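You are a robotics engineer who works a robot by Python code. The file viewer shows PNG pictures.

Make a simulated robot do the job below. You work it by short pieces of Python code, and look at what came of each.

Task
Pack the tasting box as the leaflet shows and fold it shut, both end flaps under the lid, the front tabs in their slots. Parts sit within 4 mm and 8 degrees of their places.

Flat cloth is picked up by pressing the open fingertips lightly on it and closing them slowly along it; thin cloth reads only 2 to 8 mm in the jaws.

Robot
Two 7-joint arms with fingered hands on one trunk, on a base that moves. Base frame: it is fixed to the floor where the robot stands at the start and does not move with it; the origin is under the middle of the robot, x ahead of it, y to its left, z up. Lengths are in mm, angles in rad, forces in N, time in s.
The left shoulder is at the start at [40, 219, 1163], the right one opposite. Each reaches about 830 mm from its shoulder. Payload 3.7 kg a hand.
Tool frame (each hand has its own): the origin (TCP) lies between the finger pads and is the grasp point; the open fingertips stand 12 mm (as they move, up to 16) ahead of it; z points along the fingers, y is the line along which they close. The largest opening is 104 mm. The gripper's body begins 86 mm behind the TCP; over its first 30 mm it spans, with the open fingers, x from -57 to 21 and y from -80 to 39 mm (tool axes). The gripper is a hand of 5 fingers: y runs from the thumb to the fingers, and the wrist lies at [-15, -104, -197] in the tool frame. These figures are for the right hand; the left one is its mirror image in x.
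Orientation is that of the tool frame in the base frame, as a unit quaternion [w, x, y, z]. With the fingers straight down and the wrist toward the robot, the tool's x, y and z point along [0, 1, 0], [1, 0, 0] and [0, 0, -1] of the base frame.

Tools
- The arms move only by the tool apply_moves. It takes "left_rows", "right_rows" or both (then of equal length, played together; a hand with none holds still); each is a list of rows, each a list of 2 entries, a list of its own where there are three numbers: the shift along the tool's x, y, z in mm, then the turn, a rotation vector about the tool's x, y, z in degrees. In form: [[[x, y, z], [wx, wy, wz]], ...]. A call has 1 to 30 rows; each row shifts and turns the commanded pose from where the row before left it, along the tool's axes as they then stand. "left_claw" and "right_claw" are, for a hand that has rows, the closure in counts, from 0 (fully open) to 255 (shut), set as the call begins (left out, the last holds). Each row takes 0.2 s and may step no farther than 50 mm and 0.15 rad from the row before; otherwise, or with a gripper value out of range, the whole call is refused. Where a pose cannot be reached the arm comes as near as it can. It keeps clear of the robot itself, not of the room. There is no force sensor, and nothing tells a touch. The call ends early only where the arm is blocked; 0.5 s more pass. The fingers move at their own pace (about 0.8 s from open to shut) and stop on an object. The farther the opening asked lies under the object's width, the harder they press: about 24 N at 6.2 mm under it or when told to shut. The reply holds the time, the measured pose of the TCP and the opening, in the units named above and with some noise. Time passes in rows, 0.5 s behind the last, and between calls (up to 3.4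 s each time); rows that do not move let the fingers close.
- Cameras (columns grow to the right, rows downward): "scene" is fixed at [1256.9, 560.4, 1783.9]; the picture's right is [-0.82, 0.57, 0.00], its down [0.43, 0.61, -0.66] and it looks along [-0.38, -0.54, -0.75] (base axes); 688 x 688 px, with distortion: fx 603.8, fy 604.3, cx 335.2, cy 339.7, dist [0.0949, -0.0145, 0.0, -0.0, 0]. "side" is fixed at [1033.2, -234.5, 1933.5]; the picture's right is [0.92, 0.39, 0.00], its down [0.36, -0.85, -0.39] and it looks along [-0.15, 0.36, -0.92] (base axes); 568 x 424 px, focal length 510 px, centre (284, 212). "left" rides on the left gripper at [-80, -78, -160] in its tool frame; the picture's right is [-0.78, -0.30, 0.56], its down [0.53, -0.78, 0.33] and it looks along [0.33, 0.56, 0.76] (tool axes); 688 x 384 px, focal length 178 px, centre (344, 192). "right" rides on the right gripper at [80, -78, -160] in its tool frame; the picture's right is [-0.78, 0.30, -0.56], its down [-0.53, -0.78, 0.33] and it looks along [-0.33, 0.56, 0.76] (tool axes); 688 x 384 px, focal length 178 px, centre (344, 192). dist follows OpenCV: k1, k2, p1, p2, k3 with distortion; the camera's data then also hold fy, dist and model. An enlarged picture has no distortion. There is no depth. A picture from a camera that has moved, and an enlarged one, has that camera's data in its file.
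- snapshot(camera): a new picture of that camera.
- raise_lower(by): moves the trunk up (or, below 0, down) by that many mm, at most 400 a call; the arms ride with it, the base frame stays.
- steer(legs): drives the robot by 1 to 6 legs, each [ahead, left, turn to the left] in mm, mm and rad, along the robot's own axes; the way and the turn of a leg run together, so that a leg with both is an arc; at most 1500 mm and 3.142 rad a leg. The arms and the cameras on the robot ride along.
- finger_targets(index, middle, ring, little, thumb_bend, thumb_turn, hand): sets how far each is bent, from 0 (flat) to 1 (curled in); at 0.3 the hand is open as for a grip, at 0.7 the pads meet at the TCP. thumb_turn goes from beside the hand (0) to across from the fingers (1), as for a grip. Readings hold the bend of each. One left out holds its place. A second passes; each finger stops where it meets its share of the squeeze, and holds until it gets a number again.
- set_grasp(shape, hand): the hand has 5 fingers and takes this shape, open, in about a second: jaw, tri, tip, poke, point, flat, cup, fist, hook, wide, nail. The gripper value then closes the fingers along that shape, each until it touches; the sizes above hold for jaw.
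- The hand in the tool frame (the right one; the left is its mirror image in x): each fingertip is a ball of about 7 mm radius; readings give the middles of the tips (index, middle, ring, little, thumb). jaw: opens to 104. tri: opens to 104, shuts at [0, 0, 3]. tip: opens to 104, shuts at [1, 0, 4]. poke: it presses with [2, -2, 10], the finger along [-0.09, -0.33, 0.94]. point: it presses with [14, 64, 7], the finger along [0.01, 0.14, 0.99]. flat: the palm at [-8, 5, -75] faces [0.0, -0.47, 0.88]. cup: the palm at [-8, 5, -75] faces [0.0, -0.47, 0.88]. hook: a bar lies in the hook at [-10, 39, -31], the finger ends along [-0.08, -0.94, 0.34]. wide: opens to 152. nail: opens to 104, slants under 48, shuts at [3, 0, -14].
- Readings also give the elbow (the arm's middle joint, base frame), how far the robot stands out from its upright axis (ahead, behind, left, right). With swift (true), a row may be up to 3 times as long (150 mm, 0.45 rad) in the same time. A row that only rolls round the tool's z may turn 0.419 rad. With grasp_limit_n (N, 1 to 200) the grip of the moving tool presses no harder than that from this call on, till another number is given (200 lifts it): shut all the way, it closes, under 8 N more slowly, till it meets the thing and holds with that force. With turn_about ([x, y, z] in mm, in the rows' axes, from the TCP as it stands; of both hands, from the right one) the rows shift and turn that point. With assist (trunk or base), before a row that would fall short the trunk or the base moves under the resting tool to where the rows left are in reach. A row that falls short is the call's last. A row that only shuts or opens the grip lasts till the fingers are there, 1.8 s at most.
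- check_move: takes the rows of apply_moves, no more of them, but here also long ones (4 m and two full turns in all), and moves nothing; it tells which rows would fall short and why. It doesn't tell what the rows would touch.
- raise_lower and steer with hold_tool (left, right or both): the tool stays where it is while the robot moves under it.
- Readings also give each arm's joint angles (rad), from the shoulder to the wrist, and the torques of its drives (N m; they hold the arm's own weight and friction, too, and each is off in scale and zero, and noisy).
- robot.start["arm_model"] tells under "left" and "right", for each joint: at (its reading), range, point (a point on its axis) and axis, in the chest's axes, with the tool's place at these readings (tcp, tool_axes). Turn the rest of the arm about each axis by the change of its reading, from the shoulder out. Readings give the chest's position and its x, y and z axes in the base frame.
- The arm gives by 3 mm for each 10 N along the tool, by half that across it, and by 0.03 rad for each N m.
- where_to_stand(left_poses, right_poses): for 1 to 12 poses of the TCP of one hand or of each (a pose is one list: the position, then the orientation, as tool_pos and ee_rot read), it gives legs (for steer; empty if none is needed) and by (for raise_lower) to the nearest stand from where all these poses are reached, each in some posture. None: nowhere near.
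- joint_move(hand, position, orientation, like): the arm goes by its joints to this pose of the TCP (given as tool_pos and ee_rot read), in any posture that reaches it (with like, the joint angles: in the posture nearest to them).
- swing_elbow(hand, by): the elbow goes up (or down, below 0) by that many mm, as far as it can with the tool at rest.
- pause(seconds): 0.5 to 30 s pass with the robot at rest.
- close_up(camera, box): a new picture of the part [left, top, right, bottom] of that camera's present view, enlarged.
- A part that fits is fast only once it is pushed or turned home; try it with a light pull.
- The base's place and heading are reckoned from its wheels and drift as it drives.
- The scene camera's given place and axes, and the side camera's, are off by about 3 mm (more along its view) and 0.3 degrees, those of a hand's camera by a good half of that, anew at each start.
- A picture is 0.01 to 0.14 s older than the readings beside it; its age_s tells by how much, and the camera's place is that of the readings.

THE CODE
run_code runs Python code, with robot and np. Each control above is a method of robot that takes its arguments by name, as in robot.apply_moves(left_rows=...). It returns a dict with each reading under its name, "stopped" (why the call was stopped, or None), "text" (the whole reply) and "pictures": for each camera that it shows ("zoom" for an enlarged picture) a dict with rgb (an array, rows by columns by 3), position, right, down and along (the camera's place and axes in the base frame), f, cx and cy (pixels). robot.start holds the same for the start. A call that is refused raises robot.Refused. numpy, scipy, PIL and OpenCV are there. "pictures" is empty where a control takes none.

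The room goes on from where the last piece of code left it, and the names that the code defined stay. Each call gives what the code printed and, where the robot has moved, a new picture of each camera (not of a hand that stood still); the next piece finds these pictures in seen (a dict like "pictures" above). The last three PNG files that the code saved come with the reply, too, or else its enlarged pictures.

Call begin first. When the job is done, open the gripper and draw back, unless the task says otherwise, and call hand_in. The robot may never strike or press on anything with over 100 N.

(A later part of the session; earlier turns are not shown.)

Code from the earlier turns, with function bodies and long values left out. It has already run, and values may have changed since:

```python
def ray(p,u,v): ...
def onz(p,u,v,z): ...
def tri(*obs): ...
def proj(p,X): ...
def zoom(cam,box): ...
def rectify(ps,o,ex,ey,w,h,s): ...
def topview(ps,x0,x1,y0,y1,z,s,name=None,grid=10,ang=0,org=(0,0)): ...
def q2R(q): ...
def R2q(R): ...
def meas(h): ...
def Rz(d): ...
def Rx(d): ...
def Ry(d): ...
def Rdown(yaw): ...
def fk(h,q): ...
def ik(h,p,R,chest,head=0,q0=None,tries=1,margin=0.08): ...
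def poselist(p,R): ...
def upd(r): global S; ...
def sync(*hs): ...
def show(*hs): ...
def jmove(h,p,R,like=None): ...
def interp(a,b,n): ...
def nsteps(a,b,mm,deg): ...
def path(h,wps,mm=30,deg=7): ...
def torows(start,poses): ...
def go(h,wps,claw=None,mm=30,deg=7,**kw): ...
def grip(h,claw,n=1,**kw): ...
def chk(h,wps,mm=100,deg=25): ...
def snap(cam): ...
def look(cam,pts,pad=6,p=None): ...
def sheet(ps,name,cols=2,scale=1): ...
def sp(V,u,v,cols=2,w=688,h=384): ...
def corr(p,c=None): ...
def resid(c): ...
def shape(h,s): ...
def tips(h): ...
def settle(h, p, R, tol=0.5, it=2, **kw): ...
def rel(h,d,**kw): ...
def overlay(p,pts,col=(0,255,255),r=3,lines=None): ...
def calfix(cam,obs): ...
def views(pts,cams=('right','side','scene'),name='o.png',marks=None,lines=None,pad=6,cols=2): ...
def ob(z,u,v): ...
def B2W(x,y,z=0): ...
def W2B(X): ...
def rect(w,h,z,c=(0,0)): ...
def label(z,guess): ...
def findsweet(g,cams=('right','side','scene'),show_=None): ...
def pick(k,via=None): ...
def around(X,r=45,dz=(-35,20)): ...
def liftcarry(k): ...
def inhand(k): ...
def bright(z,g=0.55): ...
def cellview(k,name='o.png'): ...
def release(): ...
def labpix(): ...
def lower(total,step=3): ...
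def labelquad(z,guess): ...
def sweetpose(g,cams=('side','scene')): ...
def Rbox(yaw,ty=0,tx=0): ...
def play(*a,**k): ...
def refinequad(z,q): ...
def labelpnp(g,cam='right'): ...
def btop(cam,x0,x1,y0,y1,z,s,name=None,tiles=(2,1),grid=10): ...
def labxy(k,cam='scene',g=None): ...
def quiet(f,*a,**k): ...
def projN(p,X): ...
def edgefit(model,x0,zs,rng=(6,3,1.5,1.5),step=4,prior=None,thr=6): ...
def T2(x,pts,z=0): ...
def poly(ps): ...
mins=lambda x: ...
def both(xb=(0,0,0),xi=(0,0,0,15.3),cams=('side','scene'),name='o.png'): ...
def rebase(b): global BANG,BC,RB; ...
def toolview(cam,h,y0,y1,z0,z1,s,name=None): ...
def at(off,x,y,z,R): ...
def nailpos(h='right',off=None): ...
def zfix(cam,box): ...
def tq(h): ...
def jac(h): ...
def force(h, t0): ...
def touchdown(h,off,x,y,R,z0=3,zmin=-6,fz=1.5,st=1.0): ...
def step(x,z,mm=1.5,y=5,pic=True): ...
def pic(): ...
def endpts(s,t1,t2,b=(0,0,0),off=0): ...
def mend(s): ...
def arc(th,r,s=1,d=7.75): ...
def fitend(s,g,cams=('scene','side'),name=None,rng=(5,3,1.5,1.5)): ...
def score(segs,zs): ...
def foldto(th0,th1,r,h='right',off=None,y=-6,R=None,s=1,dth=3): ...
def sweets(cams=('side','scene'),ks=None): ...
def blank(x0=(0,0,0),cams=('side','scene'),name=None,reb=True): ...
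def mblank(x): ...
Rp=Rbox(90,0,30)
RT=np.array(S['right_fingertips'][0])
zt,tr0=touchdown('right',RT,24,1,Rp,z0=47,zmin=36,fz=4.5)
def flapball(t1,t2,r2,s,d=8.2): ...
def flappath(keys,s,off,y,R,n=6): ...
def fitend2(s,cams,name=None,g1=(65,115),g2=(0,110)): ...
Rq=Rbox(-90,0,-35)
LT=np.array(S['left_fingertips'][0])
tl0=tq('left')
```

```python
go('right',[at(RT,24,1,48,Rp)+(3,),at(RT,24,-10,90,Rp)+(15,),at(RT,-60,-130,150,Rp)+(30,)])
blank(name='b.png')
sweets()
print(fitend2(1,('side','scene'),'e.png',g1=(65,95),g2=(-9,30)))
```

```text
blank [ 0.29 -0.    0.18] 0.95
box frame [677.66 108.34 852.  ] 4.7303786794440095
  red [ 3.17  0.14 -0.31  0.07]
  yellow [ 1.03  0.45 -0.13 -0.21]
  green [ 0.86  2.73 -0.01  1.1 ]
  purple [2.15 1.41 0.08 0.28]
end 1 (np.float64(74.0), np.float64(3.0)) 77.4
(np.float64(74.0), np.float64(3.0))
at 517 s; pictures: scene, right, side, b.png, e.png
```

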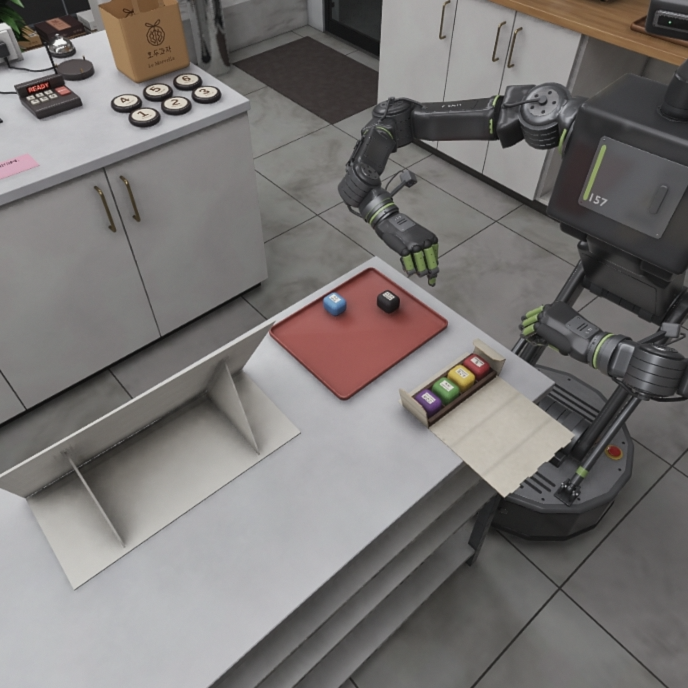

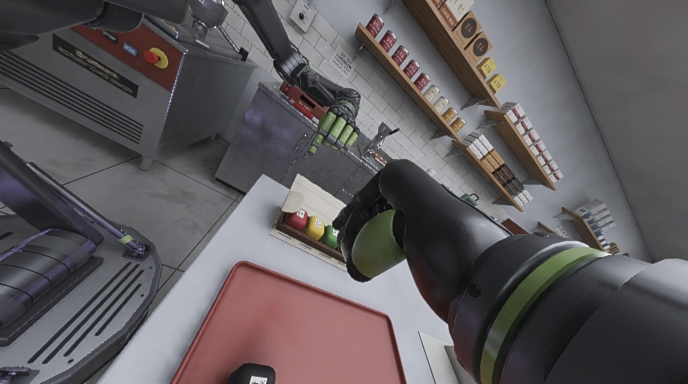

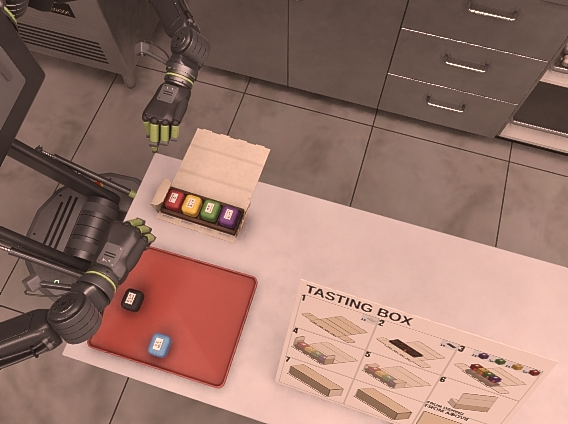

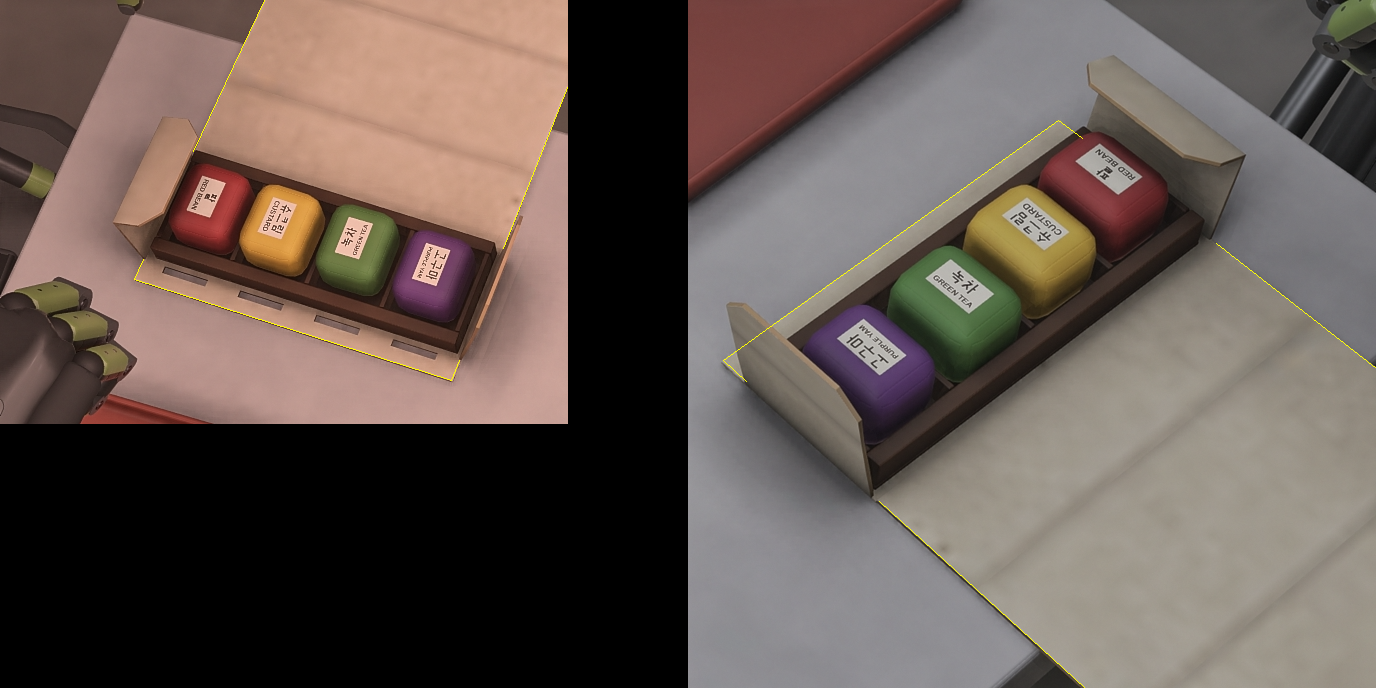

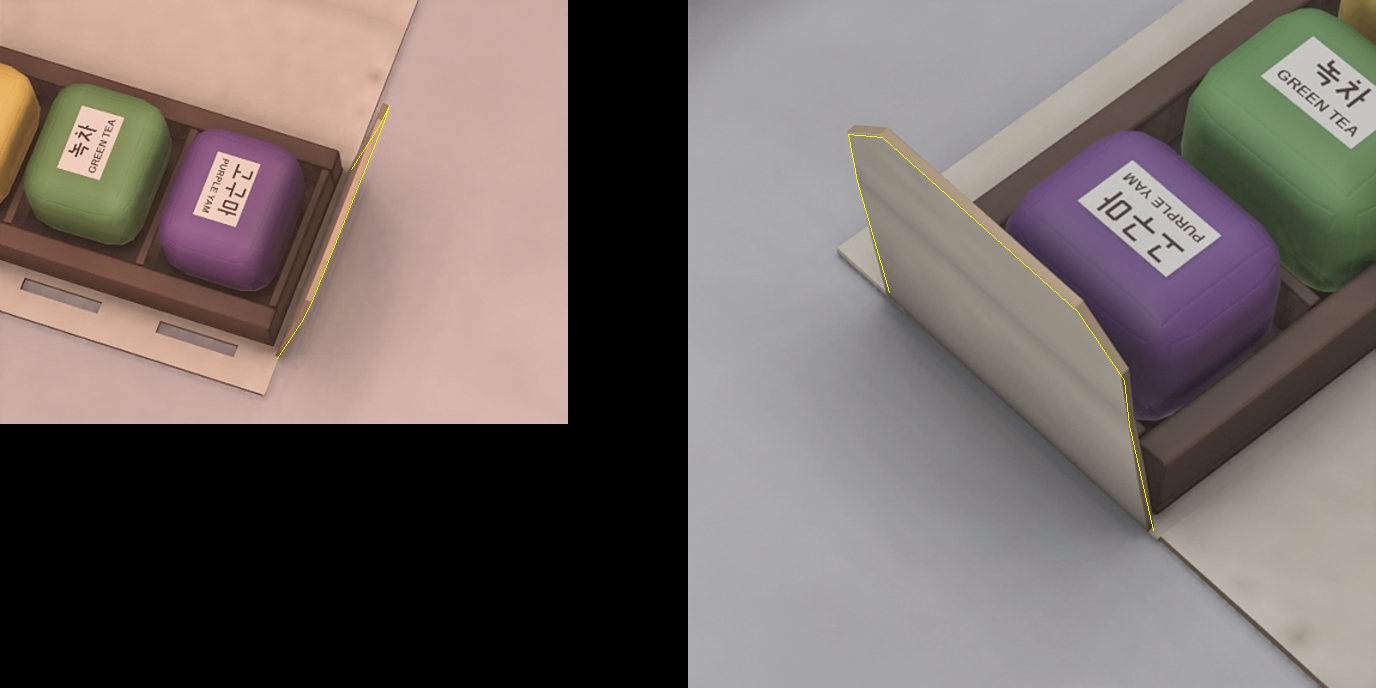

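```python
go('right',[at(RT,-23,-10,95,Rp)+(30,),at(RT,-23,0.5,56,Rp)+(12,),at(RT,-23,0.5,48,Rp)+(3,)])
tr0=tq('right')
for z in (43,41,39.5,38.5):
    go('right',[at(RT,-23,0.5,z,Rp)+(2,)]);f=force('right',tr0);print(z,f,nailpos('right',RT))
    if f[2]>5.5: break
wp=[at(LT,-40,110,140,Rq)+(30,),at(LT,135,90,130,Rq)+(30,),at(LT,138,0,100,Rq)+(25,),at(LT,132,0,66,Rq)+(12,)]
chk('left',wp)
```

```text
43 [ 0.   -0.14  1.19] [-20.21   0.62  43.18]
41 [-0.23 -0.21  3.3 ] [-20.5   -0.46  42.28]
39.5 [-0.1   0.36  5.68] [-20.48  -0.25  41.18]
left hand would fall short: row 9, 13 (row 9: the arm is stretched; short by 24.0 mm and 0.0 rad; no clear posture reaches the last pose from here; it does with the base 100.0 mm ahead and 0.0 to the left; it does with the tool turned by [0.401, -0.279, 0.209] rad about the base axes; with assist the robot looks for a place from which the rows are in reach)
left fingertips at the last pose, as now bent (base frame): [[809.0, 118.0, 918.0], [818.0, 151.0, 956.0], [833.0, 159.0, 961.0], [845.0, 166.0, 966.0], [803.0, 146.0, 952.0]]
at 523 s; pictures: scene, right, side
```

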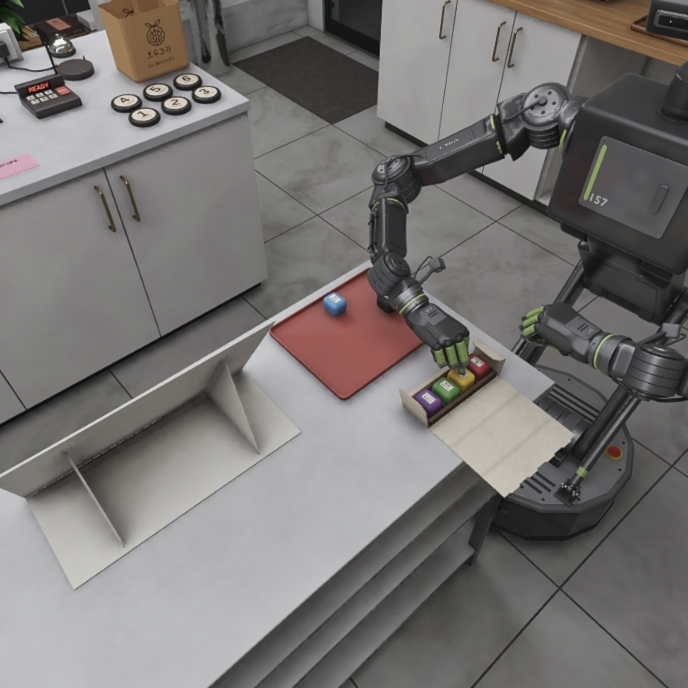

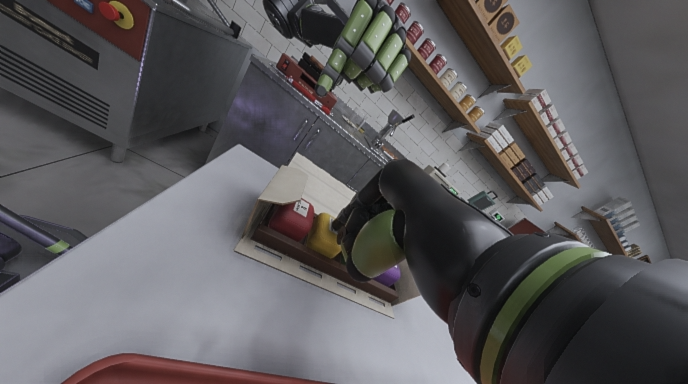

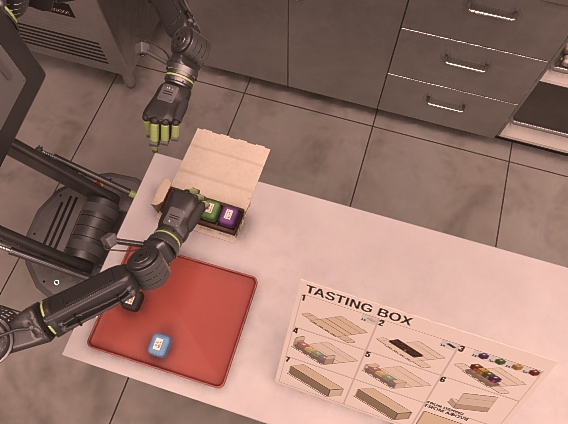

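```python
for yw,tx in [(-70,-30),(-60,-30),(-50,-30),(-60,-20)]:
    R_=Rbox(yw,0,tx);print(yw,tx)
    chk('left',[at(LT,-40,110,140,R_),at(LT,100,80,130,R_),at(LT,136,0,100,R_),at(LT,132,0,66,R_),at(LT,62,0,52,R_)])
```

```text
-70 -30
every row is in reach
left fingertips at the last pose, as now bent (base frame): [[739.0, 112.0, 904.0], [746.0, 145.0, 943.0], [759.0, 157.0, 946.0], [769.0, 167.0, 949.0], [733.0, 135.0, 941.0]]
-60 -30
every row is in reach
left fingertips at the last pose, as now bent (base frame): [[738.0, 112.0, 904.0], [744.0, 146.0, 942.0], [755.0, 160.0, 944.0], [764.0, 171.0, 946.0], [732.0, 135.0, 941.0]]
-50 -30
every row is in reach
left fingertips at the last pose, as now bent (base frame): [[738.0, 112.0, 904.0], [742.0, 147.0, 942.0], [751.0, 163.0, 942.0], [758.0, 175.0, 944.0], [732.0, 134.0, 942.0]]
-60 -20
every row is in reach
left fingertips at the last pose, as now bent (base frame): [[738.0, 112.0, 904.0], [745.0, 139.0, 947.0], [756.0, 152.0, 951.0], [765.0, 163.0, 955.0], [733.0, 128.0, 945.0]]
at 523 s; pictures: scene, side
```

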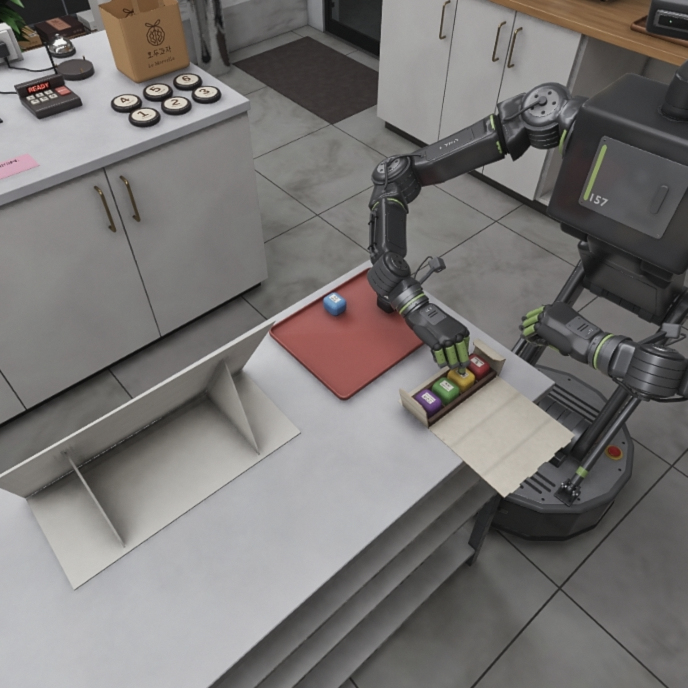

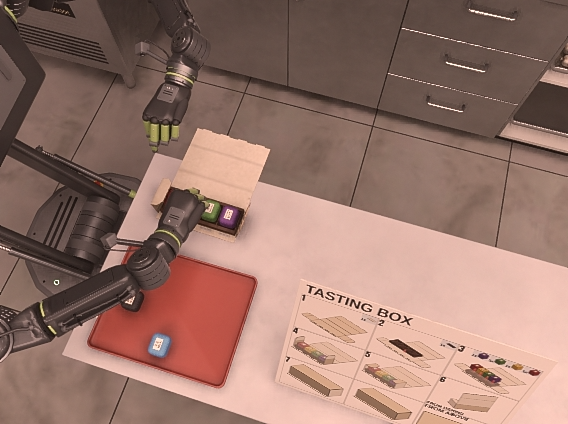

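```python
Rq2=Rbox(-70,0,-30)
go('left',[at(LT,-40,110,140,Rq2)+(30,),at(LT,100,80,130,Rq2)+(30,),at(LT,136,0,105,Rq2)+(25,),at(LT,133,0,66,Rq2)+(10,)])
tl0=tq('left');show('left');print(nailpos('left',LT),force('right',tr0))
FE=[B2W(140,-45,0),B2W(140,45,90),B2W(50,-45,0),B2W(50,45,90),B2W(140,45,0),B2W(140,-45,90)]
V=views(FE,cams=('left','side','scene'),marks=[B2W(*nailpos('left',LT))])
```

```text
left [812.1 120.5 921.1] err [-0.2 -1.6  1.7] [0.1 0.1 0.1] w 0.0 q [1.253, 0.093, -1.133, 0.559, 2.182, -1.047, -1.204] el [486.7, 357.0, 1075.5]
[132.69  -1.59  67.73] [-0.11  0.66  6.7 ]
at 527 s; pictures: scene, left, side, o.png
```

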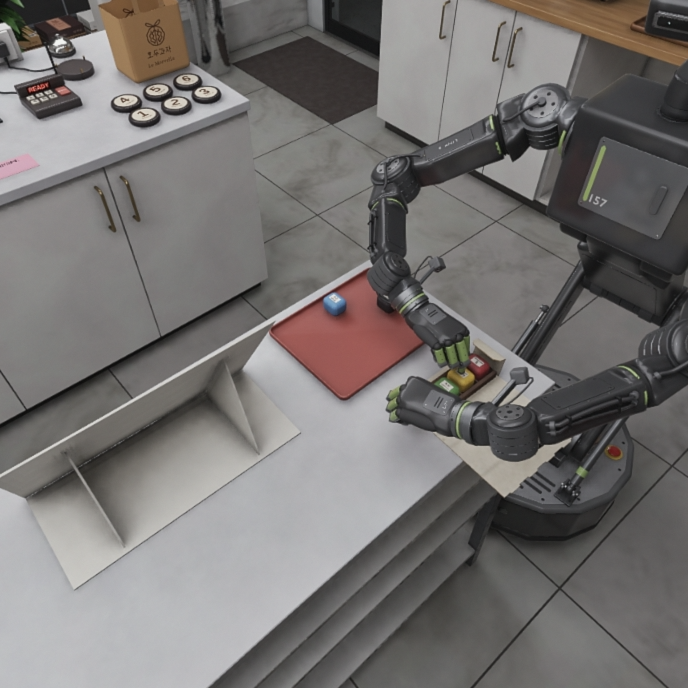

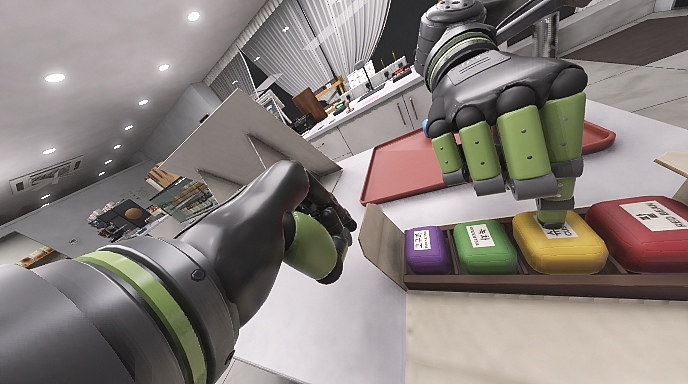

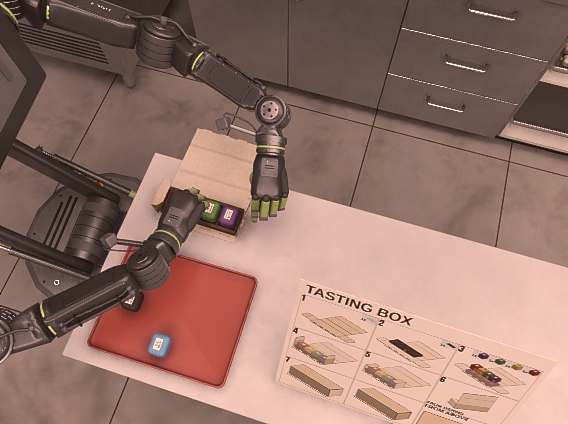

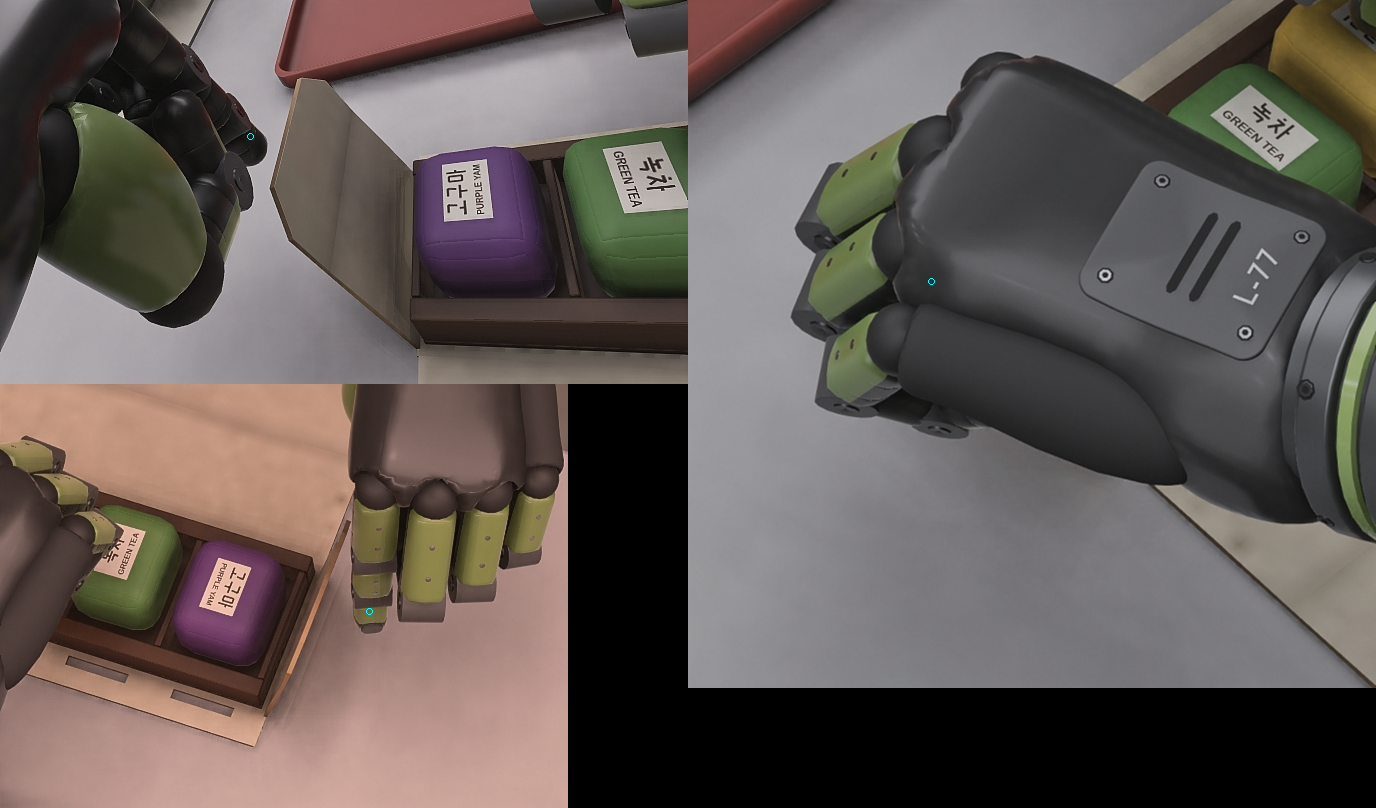

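```python
go('left',[at(LT,124,0,67,Rq2)+(4,)]+flappath([(75,0,25),(96,9,25),(102,22,25)],1,LT,0,Rq2,n=7))
print(nailpos('left',LT),force('left',tl0),force('right',tr0))
print(fitend2(1,('side','left'),'e.png',g1=(80,115),g2=(0,70)))
```

```text
[76.67  0.54 71.12] [ 0.86 -1.74 -1.93] [-1.3  -1.18  7.5 ]
end 1 (np.float64(96.5), np.float64(36.0)) 67.0
(np.float64(96.5), np.float64(36.0))
at 531 s; pictures: scene, left, side, e.png
```

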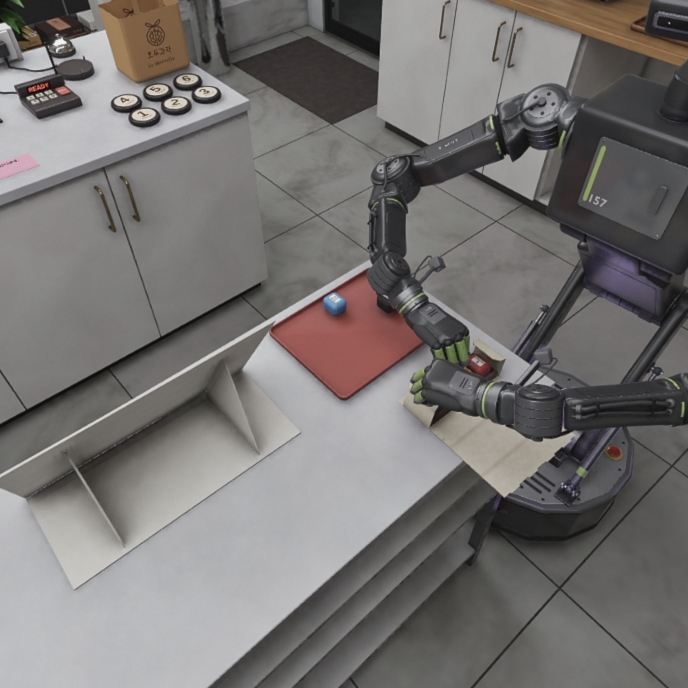

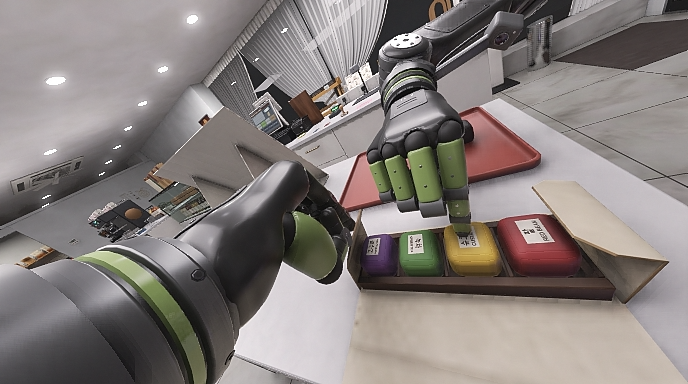

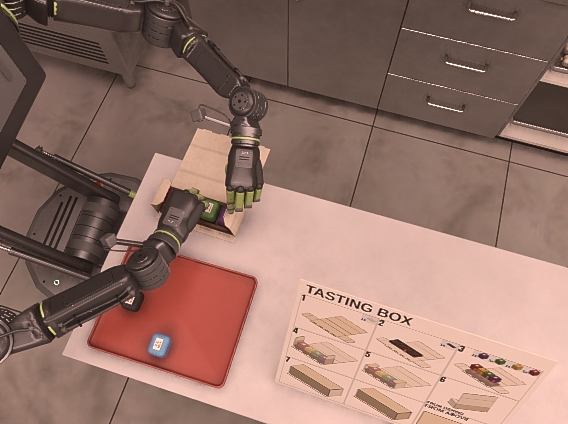

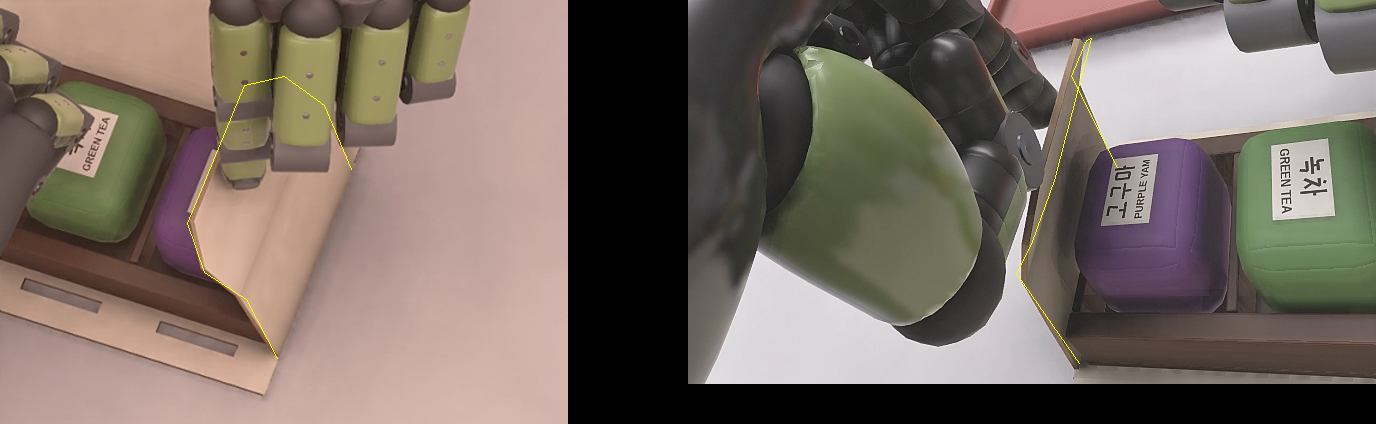

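```python
go('left',flappath([(97,35,26),(101,52,24),(103,74,22)],1,LT,0,Rq2,n=5))
print(nailpos('left',LT),force('left',tl0),force('right',tr0))
print(fitend2(1,('side','left'),'e.png',g1=(80,115),g2=(40,110)))
```

```text
[61.26 -0.19 56.12] [-0.47 -2.01 -0.36] [-0.55  2.19  8.41]
end 1 (np.float64(107.0), np.float64(61.0)) 61.1
(np.float64(107.0), np.float64(61.0))
at 534 s; pictures: scene, left, side, e.png
```

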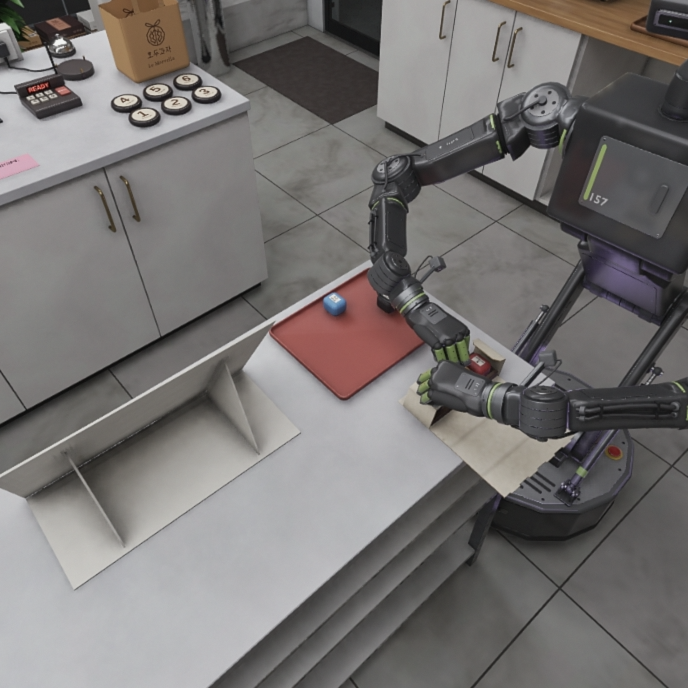

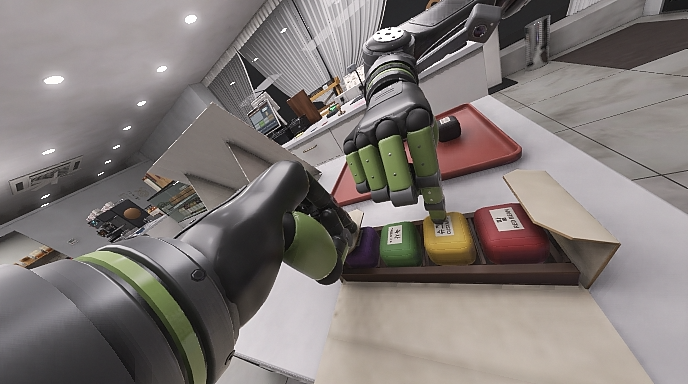

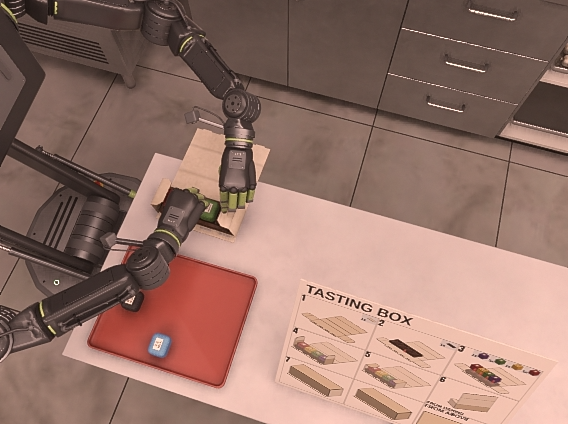

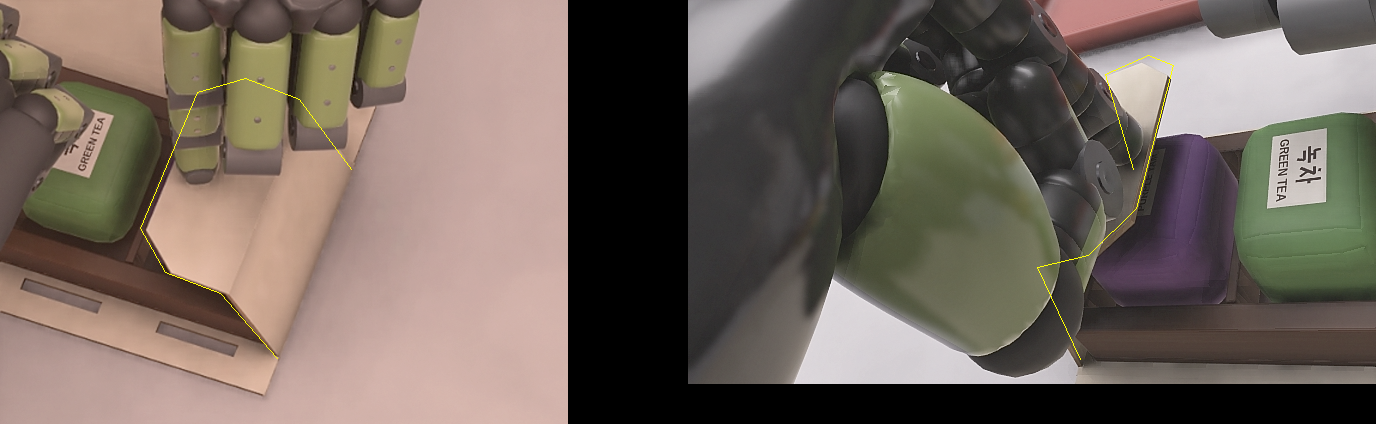

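```python
go('left',[at(LT,x,0,z,Rq2)+(2.5,) for x,z in [(62,51),(65,49.5),(74,49),(81,48.5)]])
print(nailpos('left',LT),force('left',tl0),force('right',tr0))
print(fitend2(1,('side','left'),'e.png',g1=(75,115),g2=(60,130)))
```

```text
[79.19 -0.47 50.03] [-1.11 -1.07  0.8 ] [-1.36  0.46  8.44]
end 1 (np.float64(82.5), np.float64(114.0)) 57.7
(np.float64(82.5), np.float64(114.0))
at 537 s; pictures: scene, left, side, e.png
```

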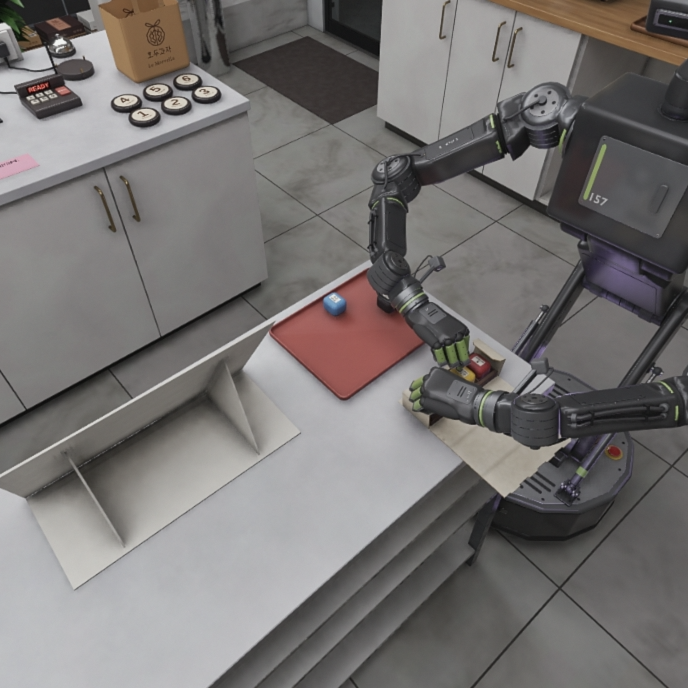

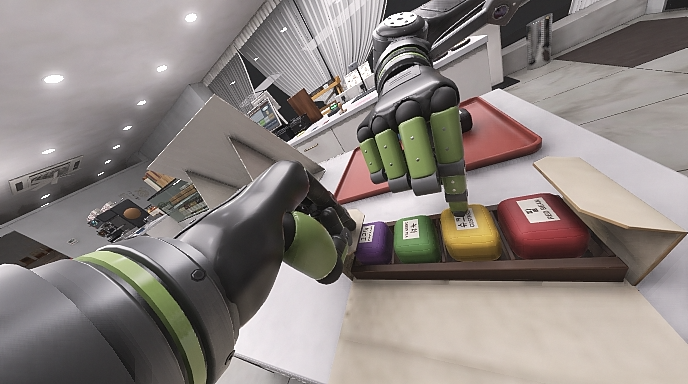

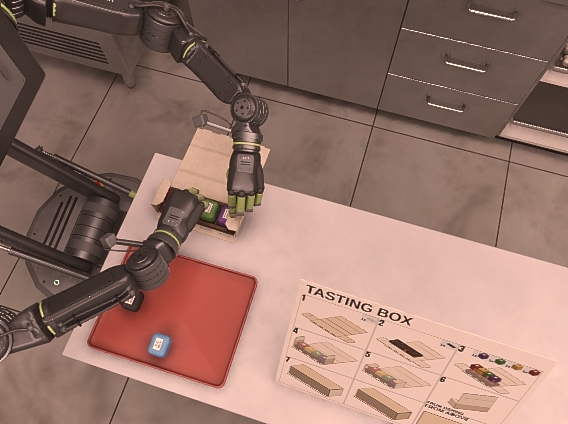

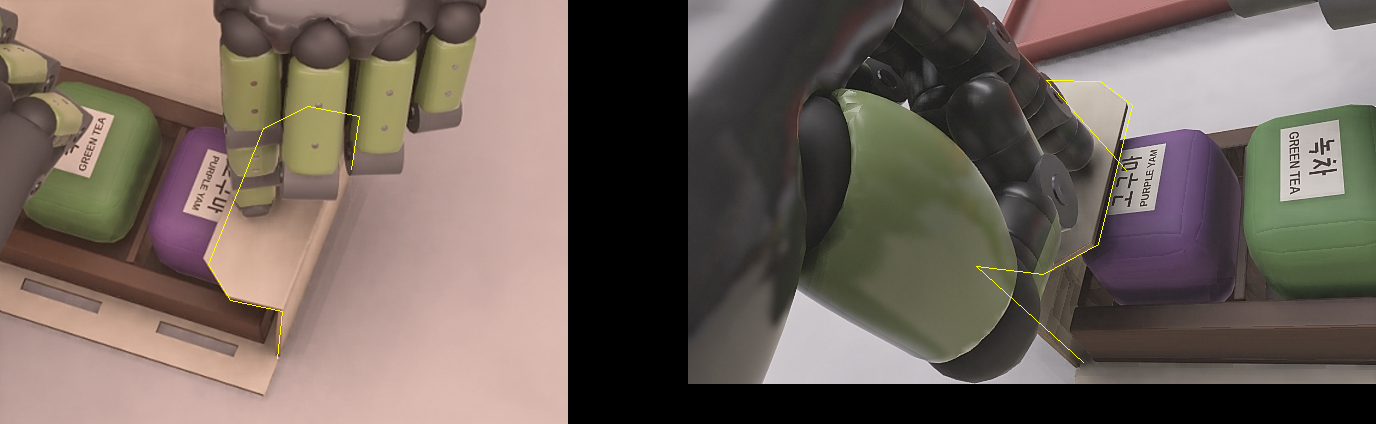

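```python
go('left',[at(LT,86,0,48.3,Rq2)+(2,),at(LT,85,0,58,Rq2)+(3,),at(LT,88,0,85,Rq2)+(8,),at(LT,90,90,130,Rq2)+(25,),at(LT,-110,130,150,Rq2)+(35,)])
go('right',[at(RT,-23,0.5,48,Rp)+(3,),at(RT,-23,-10,90,Rp)+(15,),at(RT,-60,-130,150,Rp)+(30,)])
blank(name='b.png')
sweets()
print(fitend2(1,('side','scene'),'e.png',g1=(65,100),g2=(50,110)))
```

```text
blank [0.07 0.04 0.06] 0.96
box frame [677.73 108.38 852.  ] 4.788185565016706
  red [ 0.15  0.07 -0.17 -0.16]
  yellow [-1.55 -1.03 -0.19 -0.83]
  green [-2.26  2.41  0.04  1.22]
  purple [ 8.07  0.79 -2.84  7.53]
end 1 (np.float64(80.0), np.float64(65.0)) 87.8
(np.float64(80.0), np.float64(65.0))
at 545 s; pictures: scene, right, left, side, b.png, e.png
```

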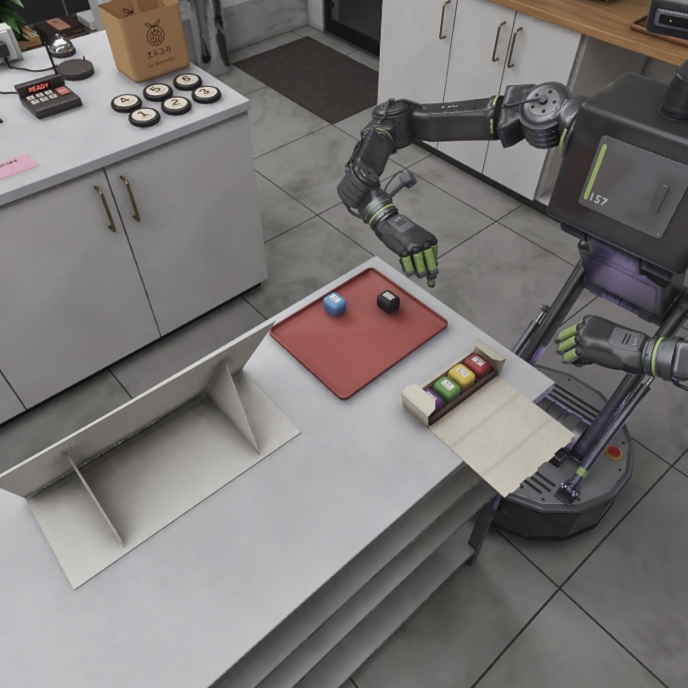

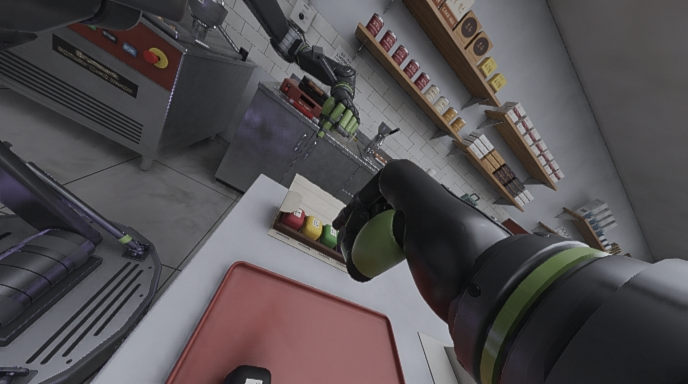

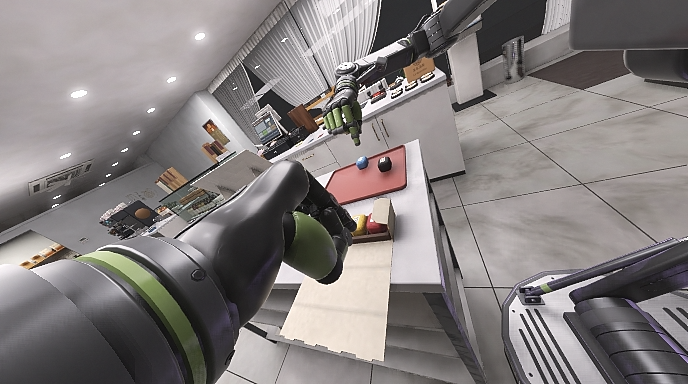

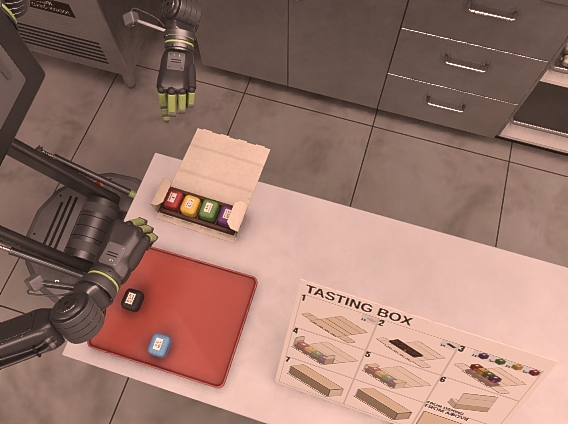

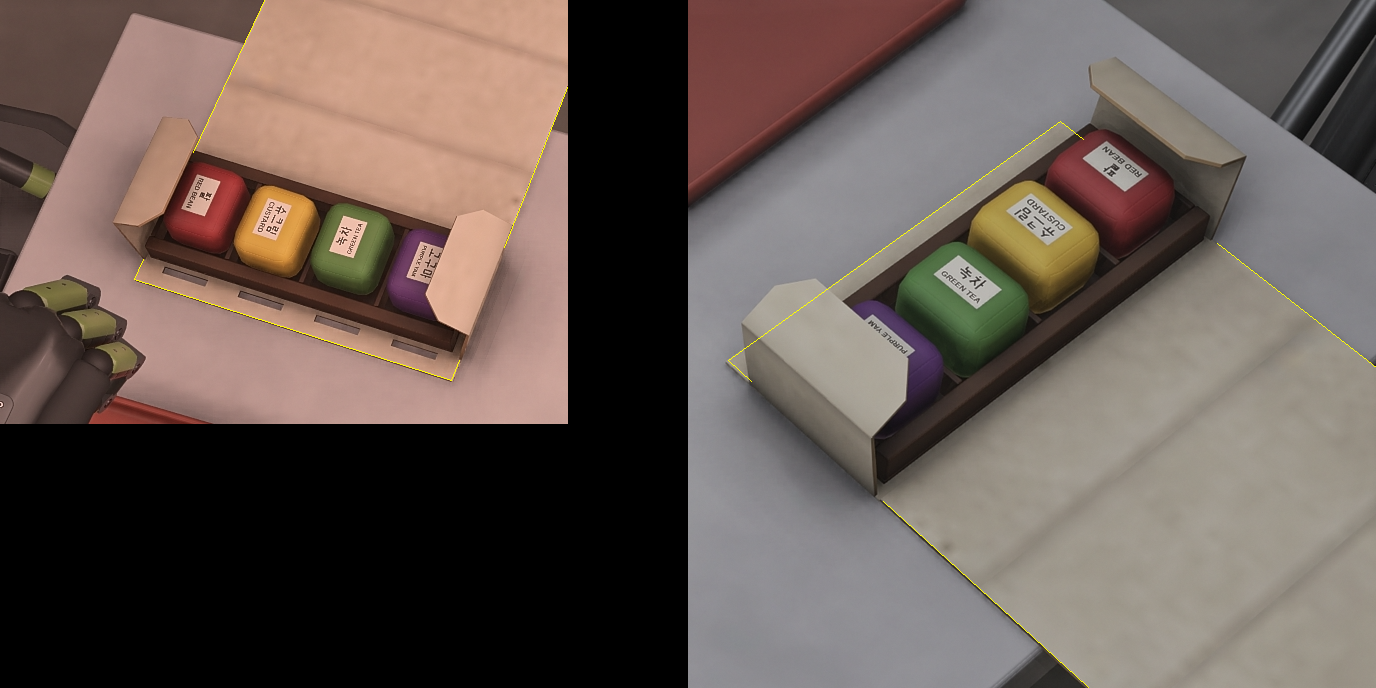

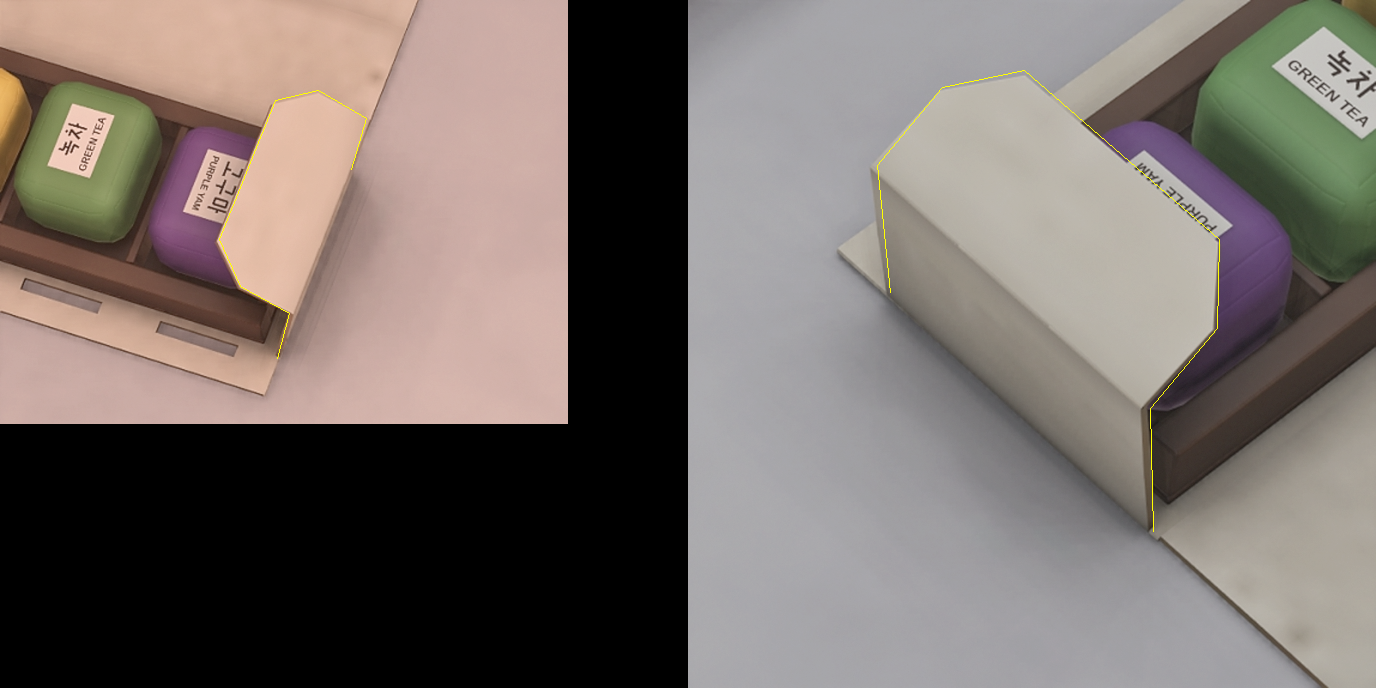

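```python
print(fitend2(-1,('side','scene'),None,g1=(70,100),g2=(50,110)))
go('left',[at(LT,60,100,130,Rq2)+(35,),at(LT,88,8,100,Rq2)+(25,),at(LT,88,8,73,Rq2)+(8,)])
tl0=tq('left')
kk=[(80,65,24),(90,80,22.5),(88,100,21),(75,122,20.5)]
print([np.round(flapball(*k,1),1) for k in kk])
go('left',flappath(kk,1,LT,8,Rq2,n=6))
print(nailpos('left',LT),force('left',tl0))
print(fitend2(1,('side','left'),'e.png',g1=(65,100),g2=(90,135)))
```

```text
end -1 (np.float64(80.5), np.float64(77.0)) 86.1
(np.float64(80.5), np.float64(77.0))
[array([88.6, 66.4]), array([74.6, 58.6]), array([75. , 51.8]), array([85.6, 46.9])]
[86.72  7.4  47.62] [-0.25  1.49  2.74]
end 1 (np.float64(74.0), np.float64(123.0)) 54.5
(np.float64(74.0), np.float64(123.0))
at 554 s; pictures: scene, left, side, e.png
```

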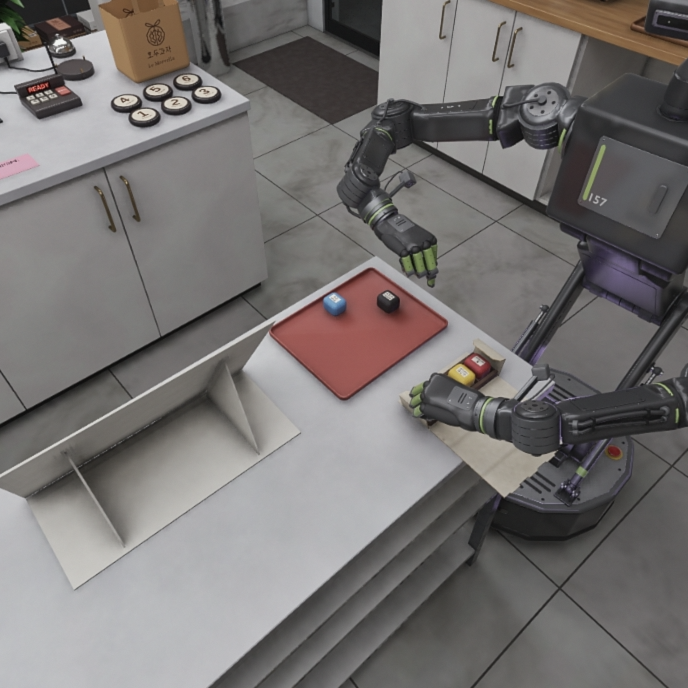

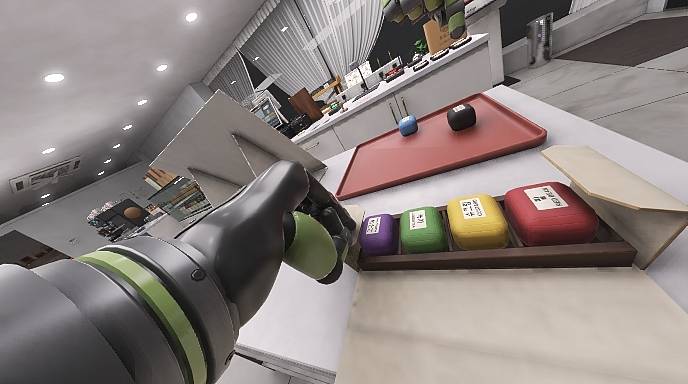

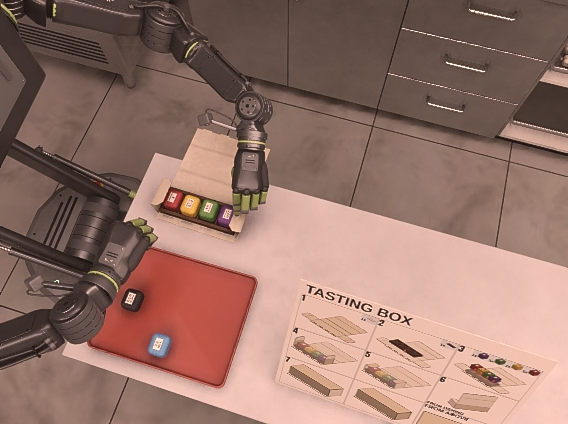

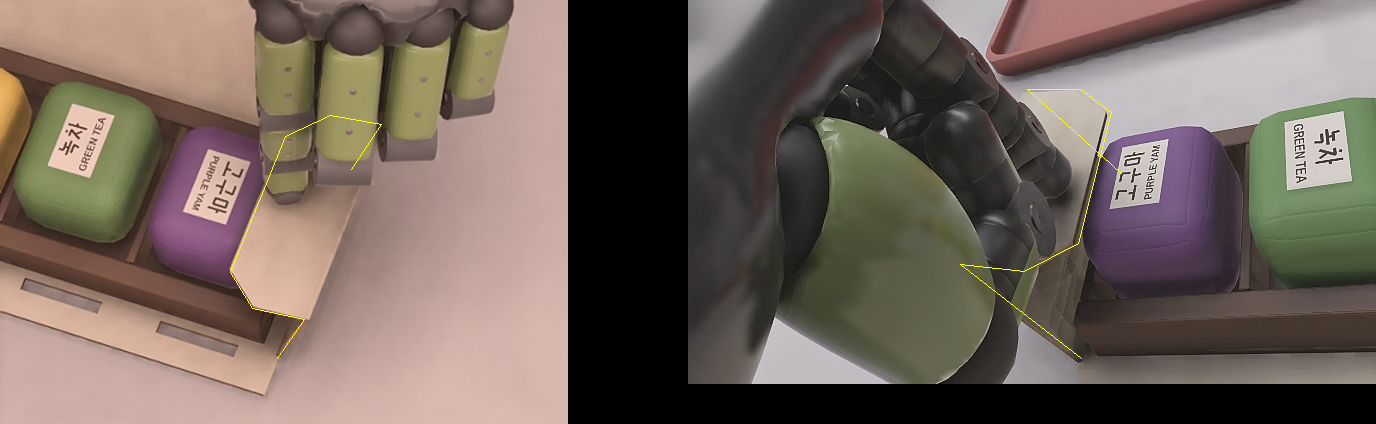

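```python
upd(robot.pause(seconds=8));print(force('left',tl0))
go('left',[at(LT,82,8,54,Rq2)+(3,),at(LT,82,8,62,Rq2)+(3,),at(LT,84,8,85,Rq2)+(8,),at(LT,80,90,130,Rq2)+(25,),at(LT,-110,130,150,Rq2)+(35,)])
print(fitend2(1,('side','scene'),'e.png',g1=(65,100),g2=(50,110)))
blank()
sweets(ks=['red','yellow','green'])
```

```text
[0.27 0.1  0.87]
end 1 (np.float64(74.0), np.float64(92.0)) 85.9
(np.float64(74.0), np.float64(92.0))
blank [ 0.03 -0.   -0.  ] 0.97
box frame [677.76 108.39 852.  ] 4.786405064994275
  red [ 0.15  0.05 -0.19 -0.12]
  yellow [-1.54 -1.03 -0.15 -0.42]
  green [-2.22  2.36 -0.02  1.4 ]
at 566 s; pictures: scene, left, side, e.png
```

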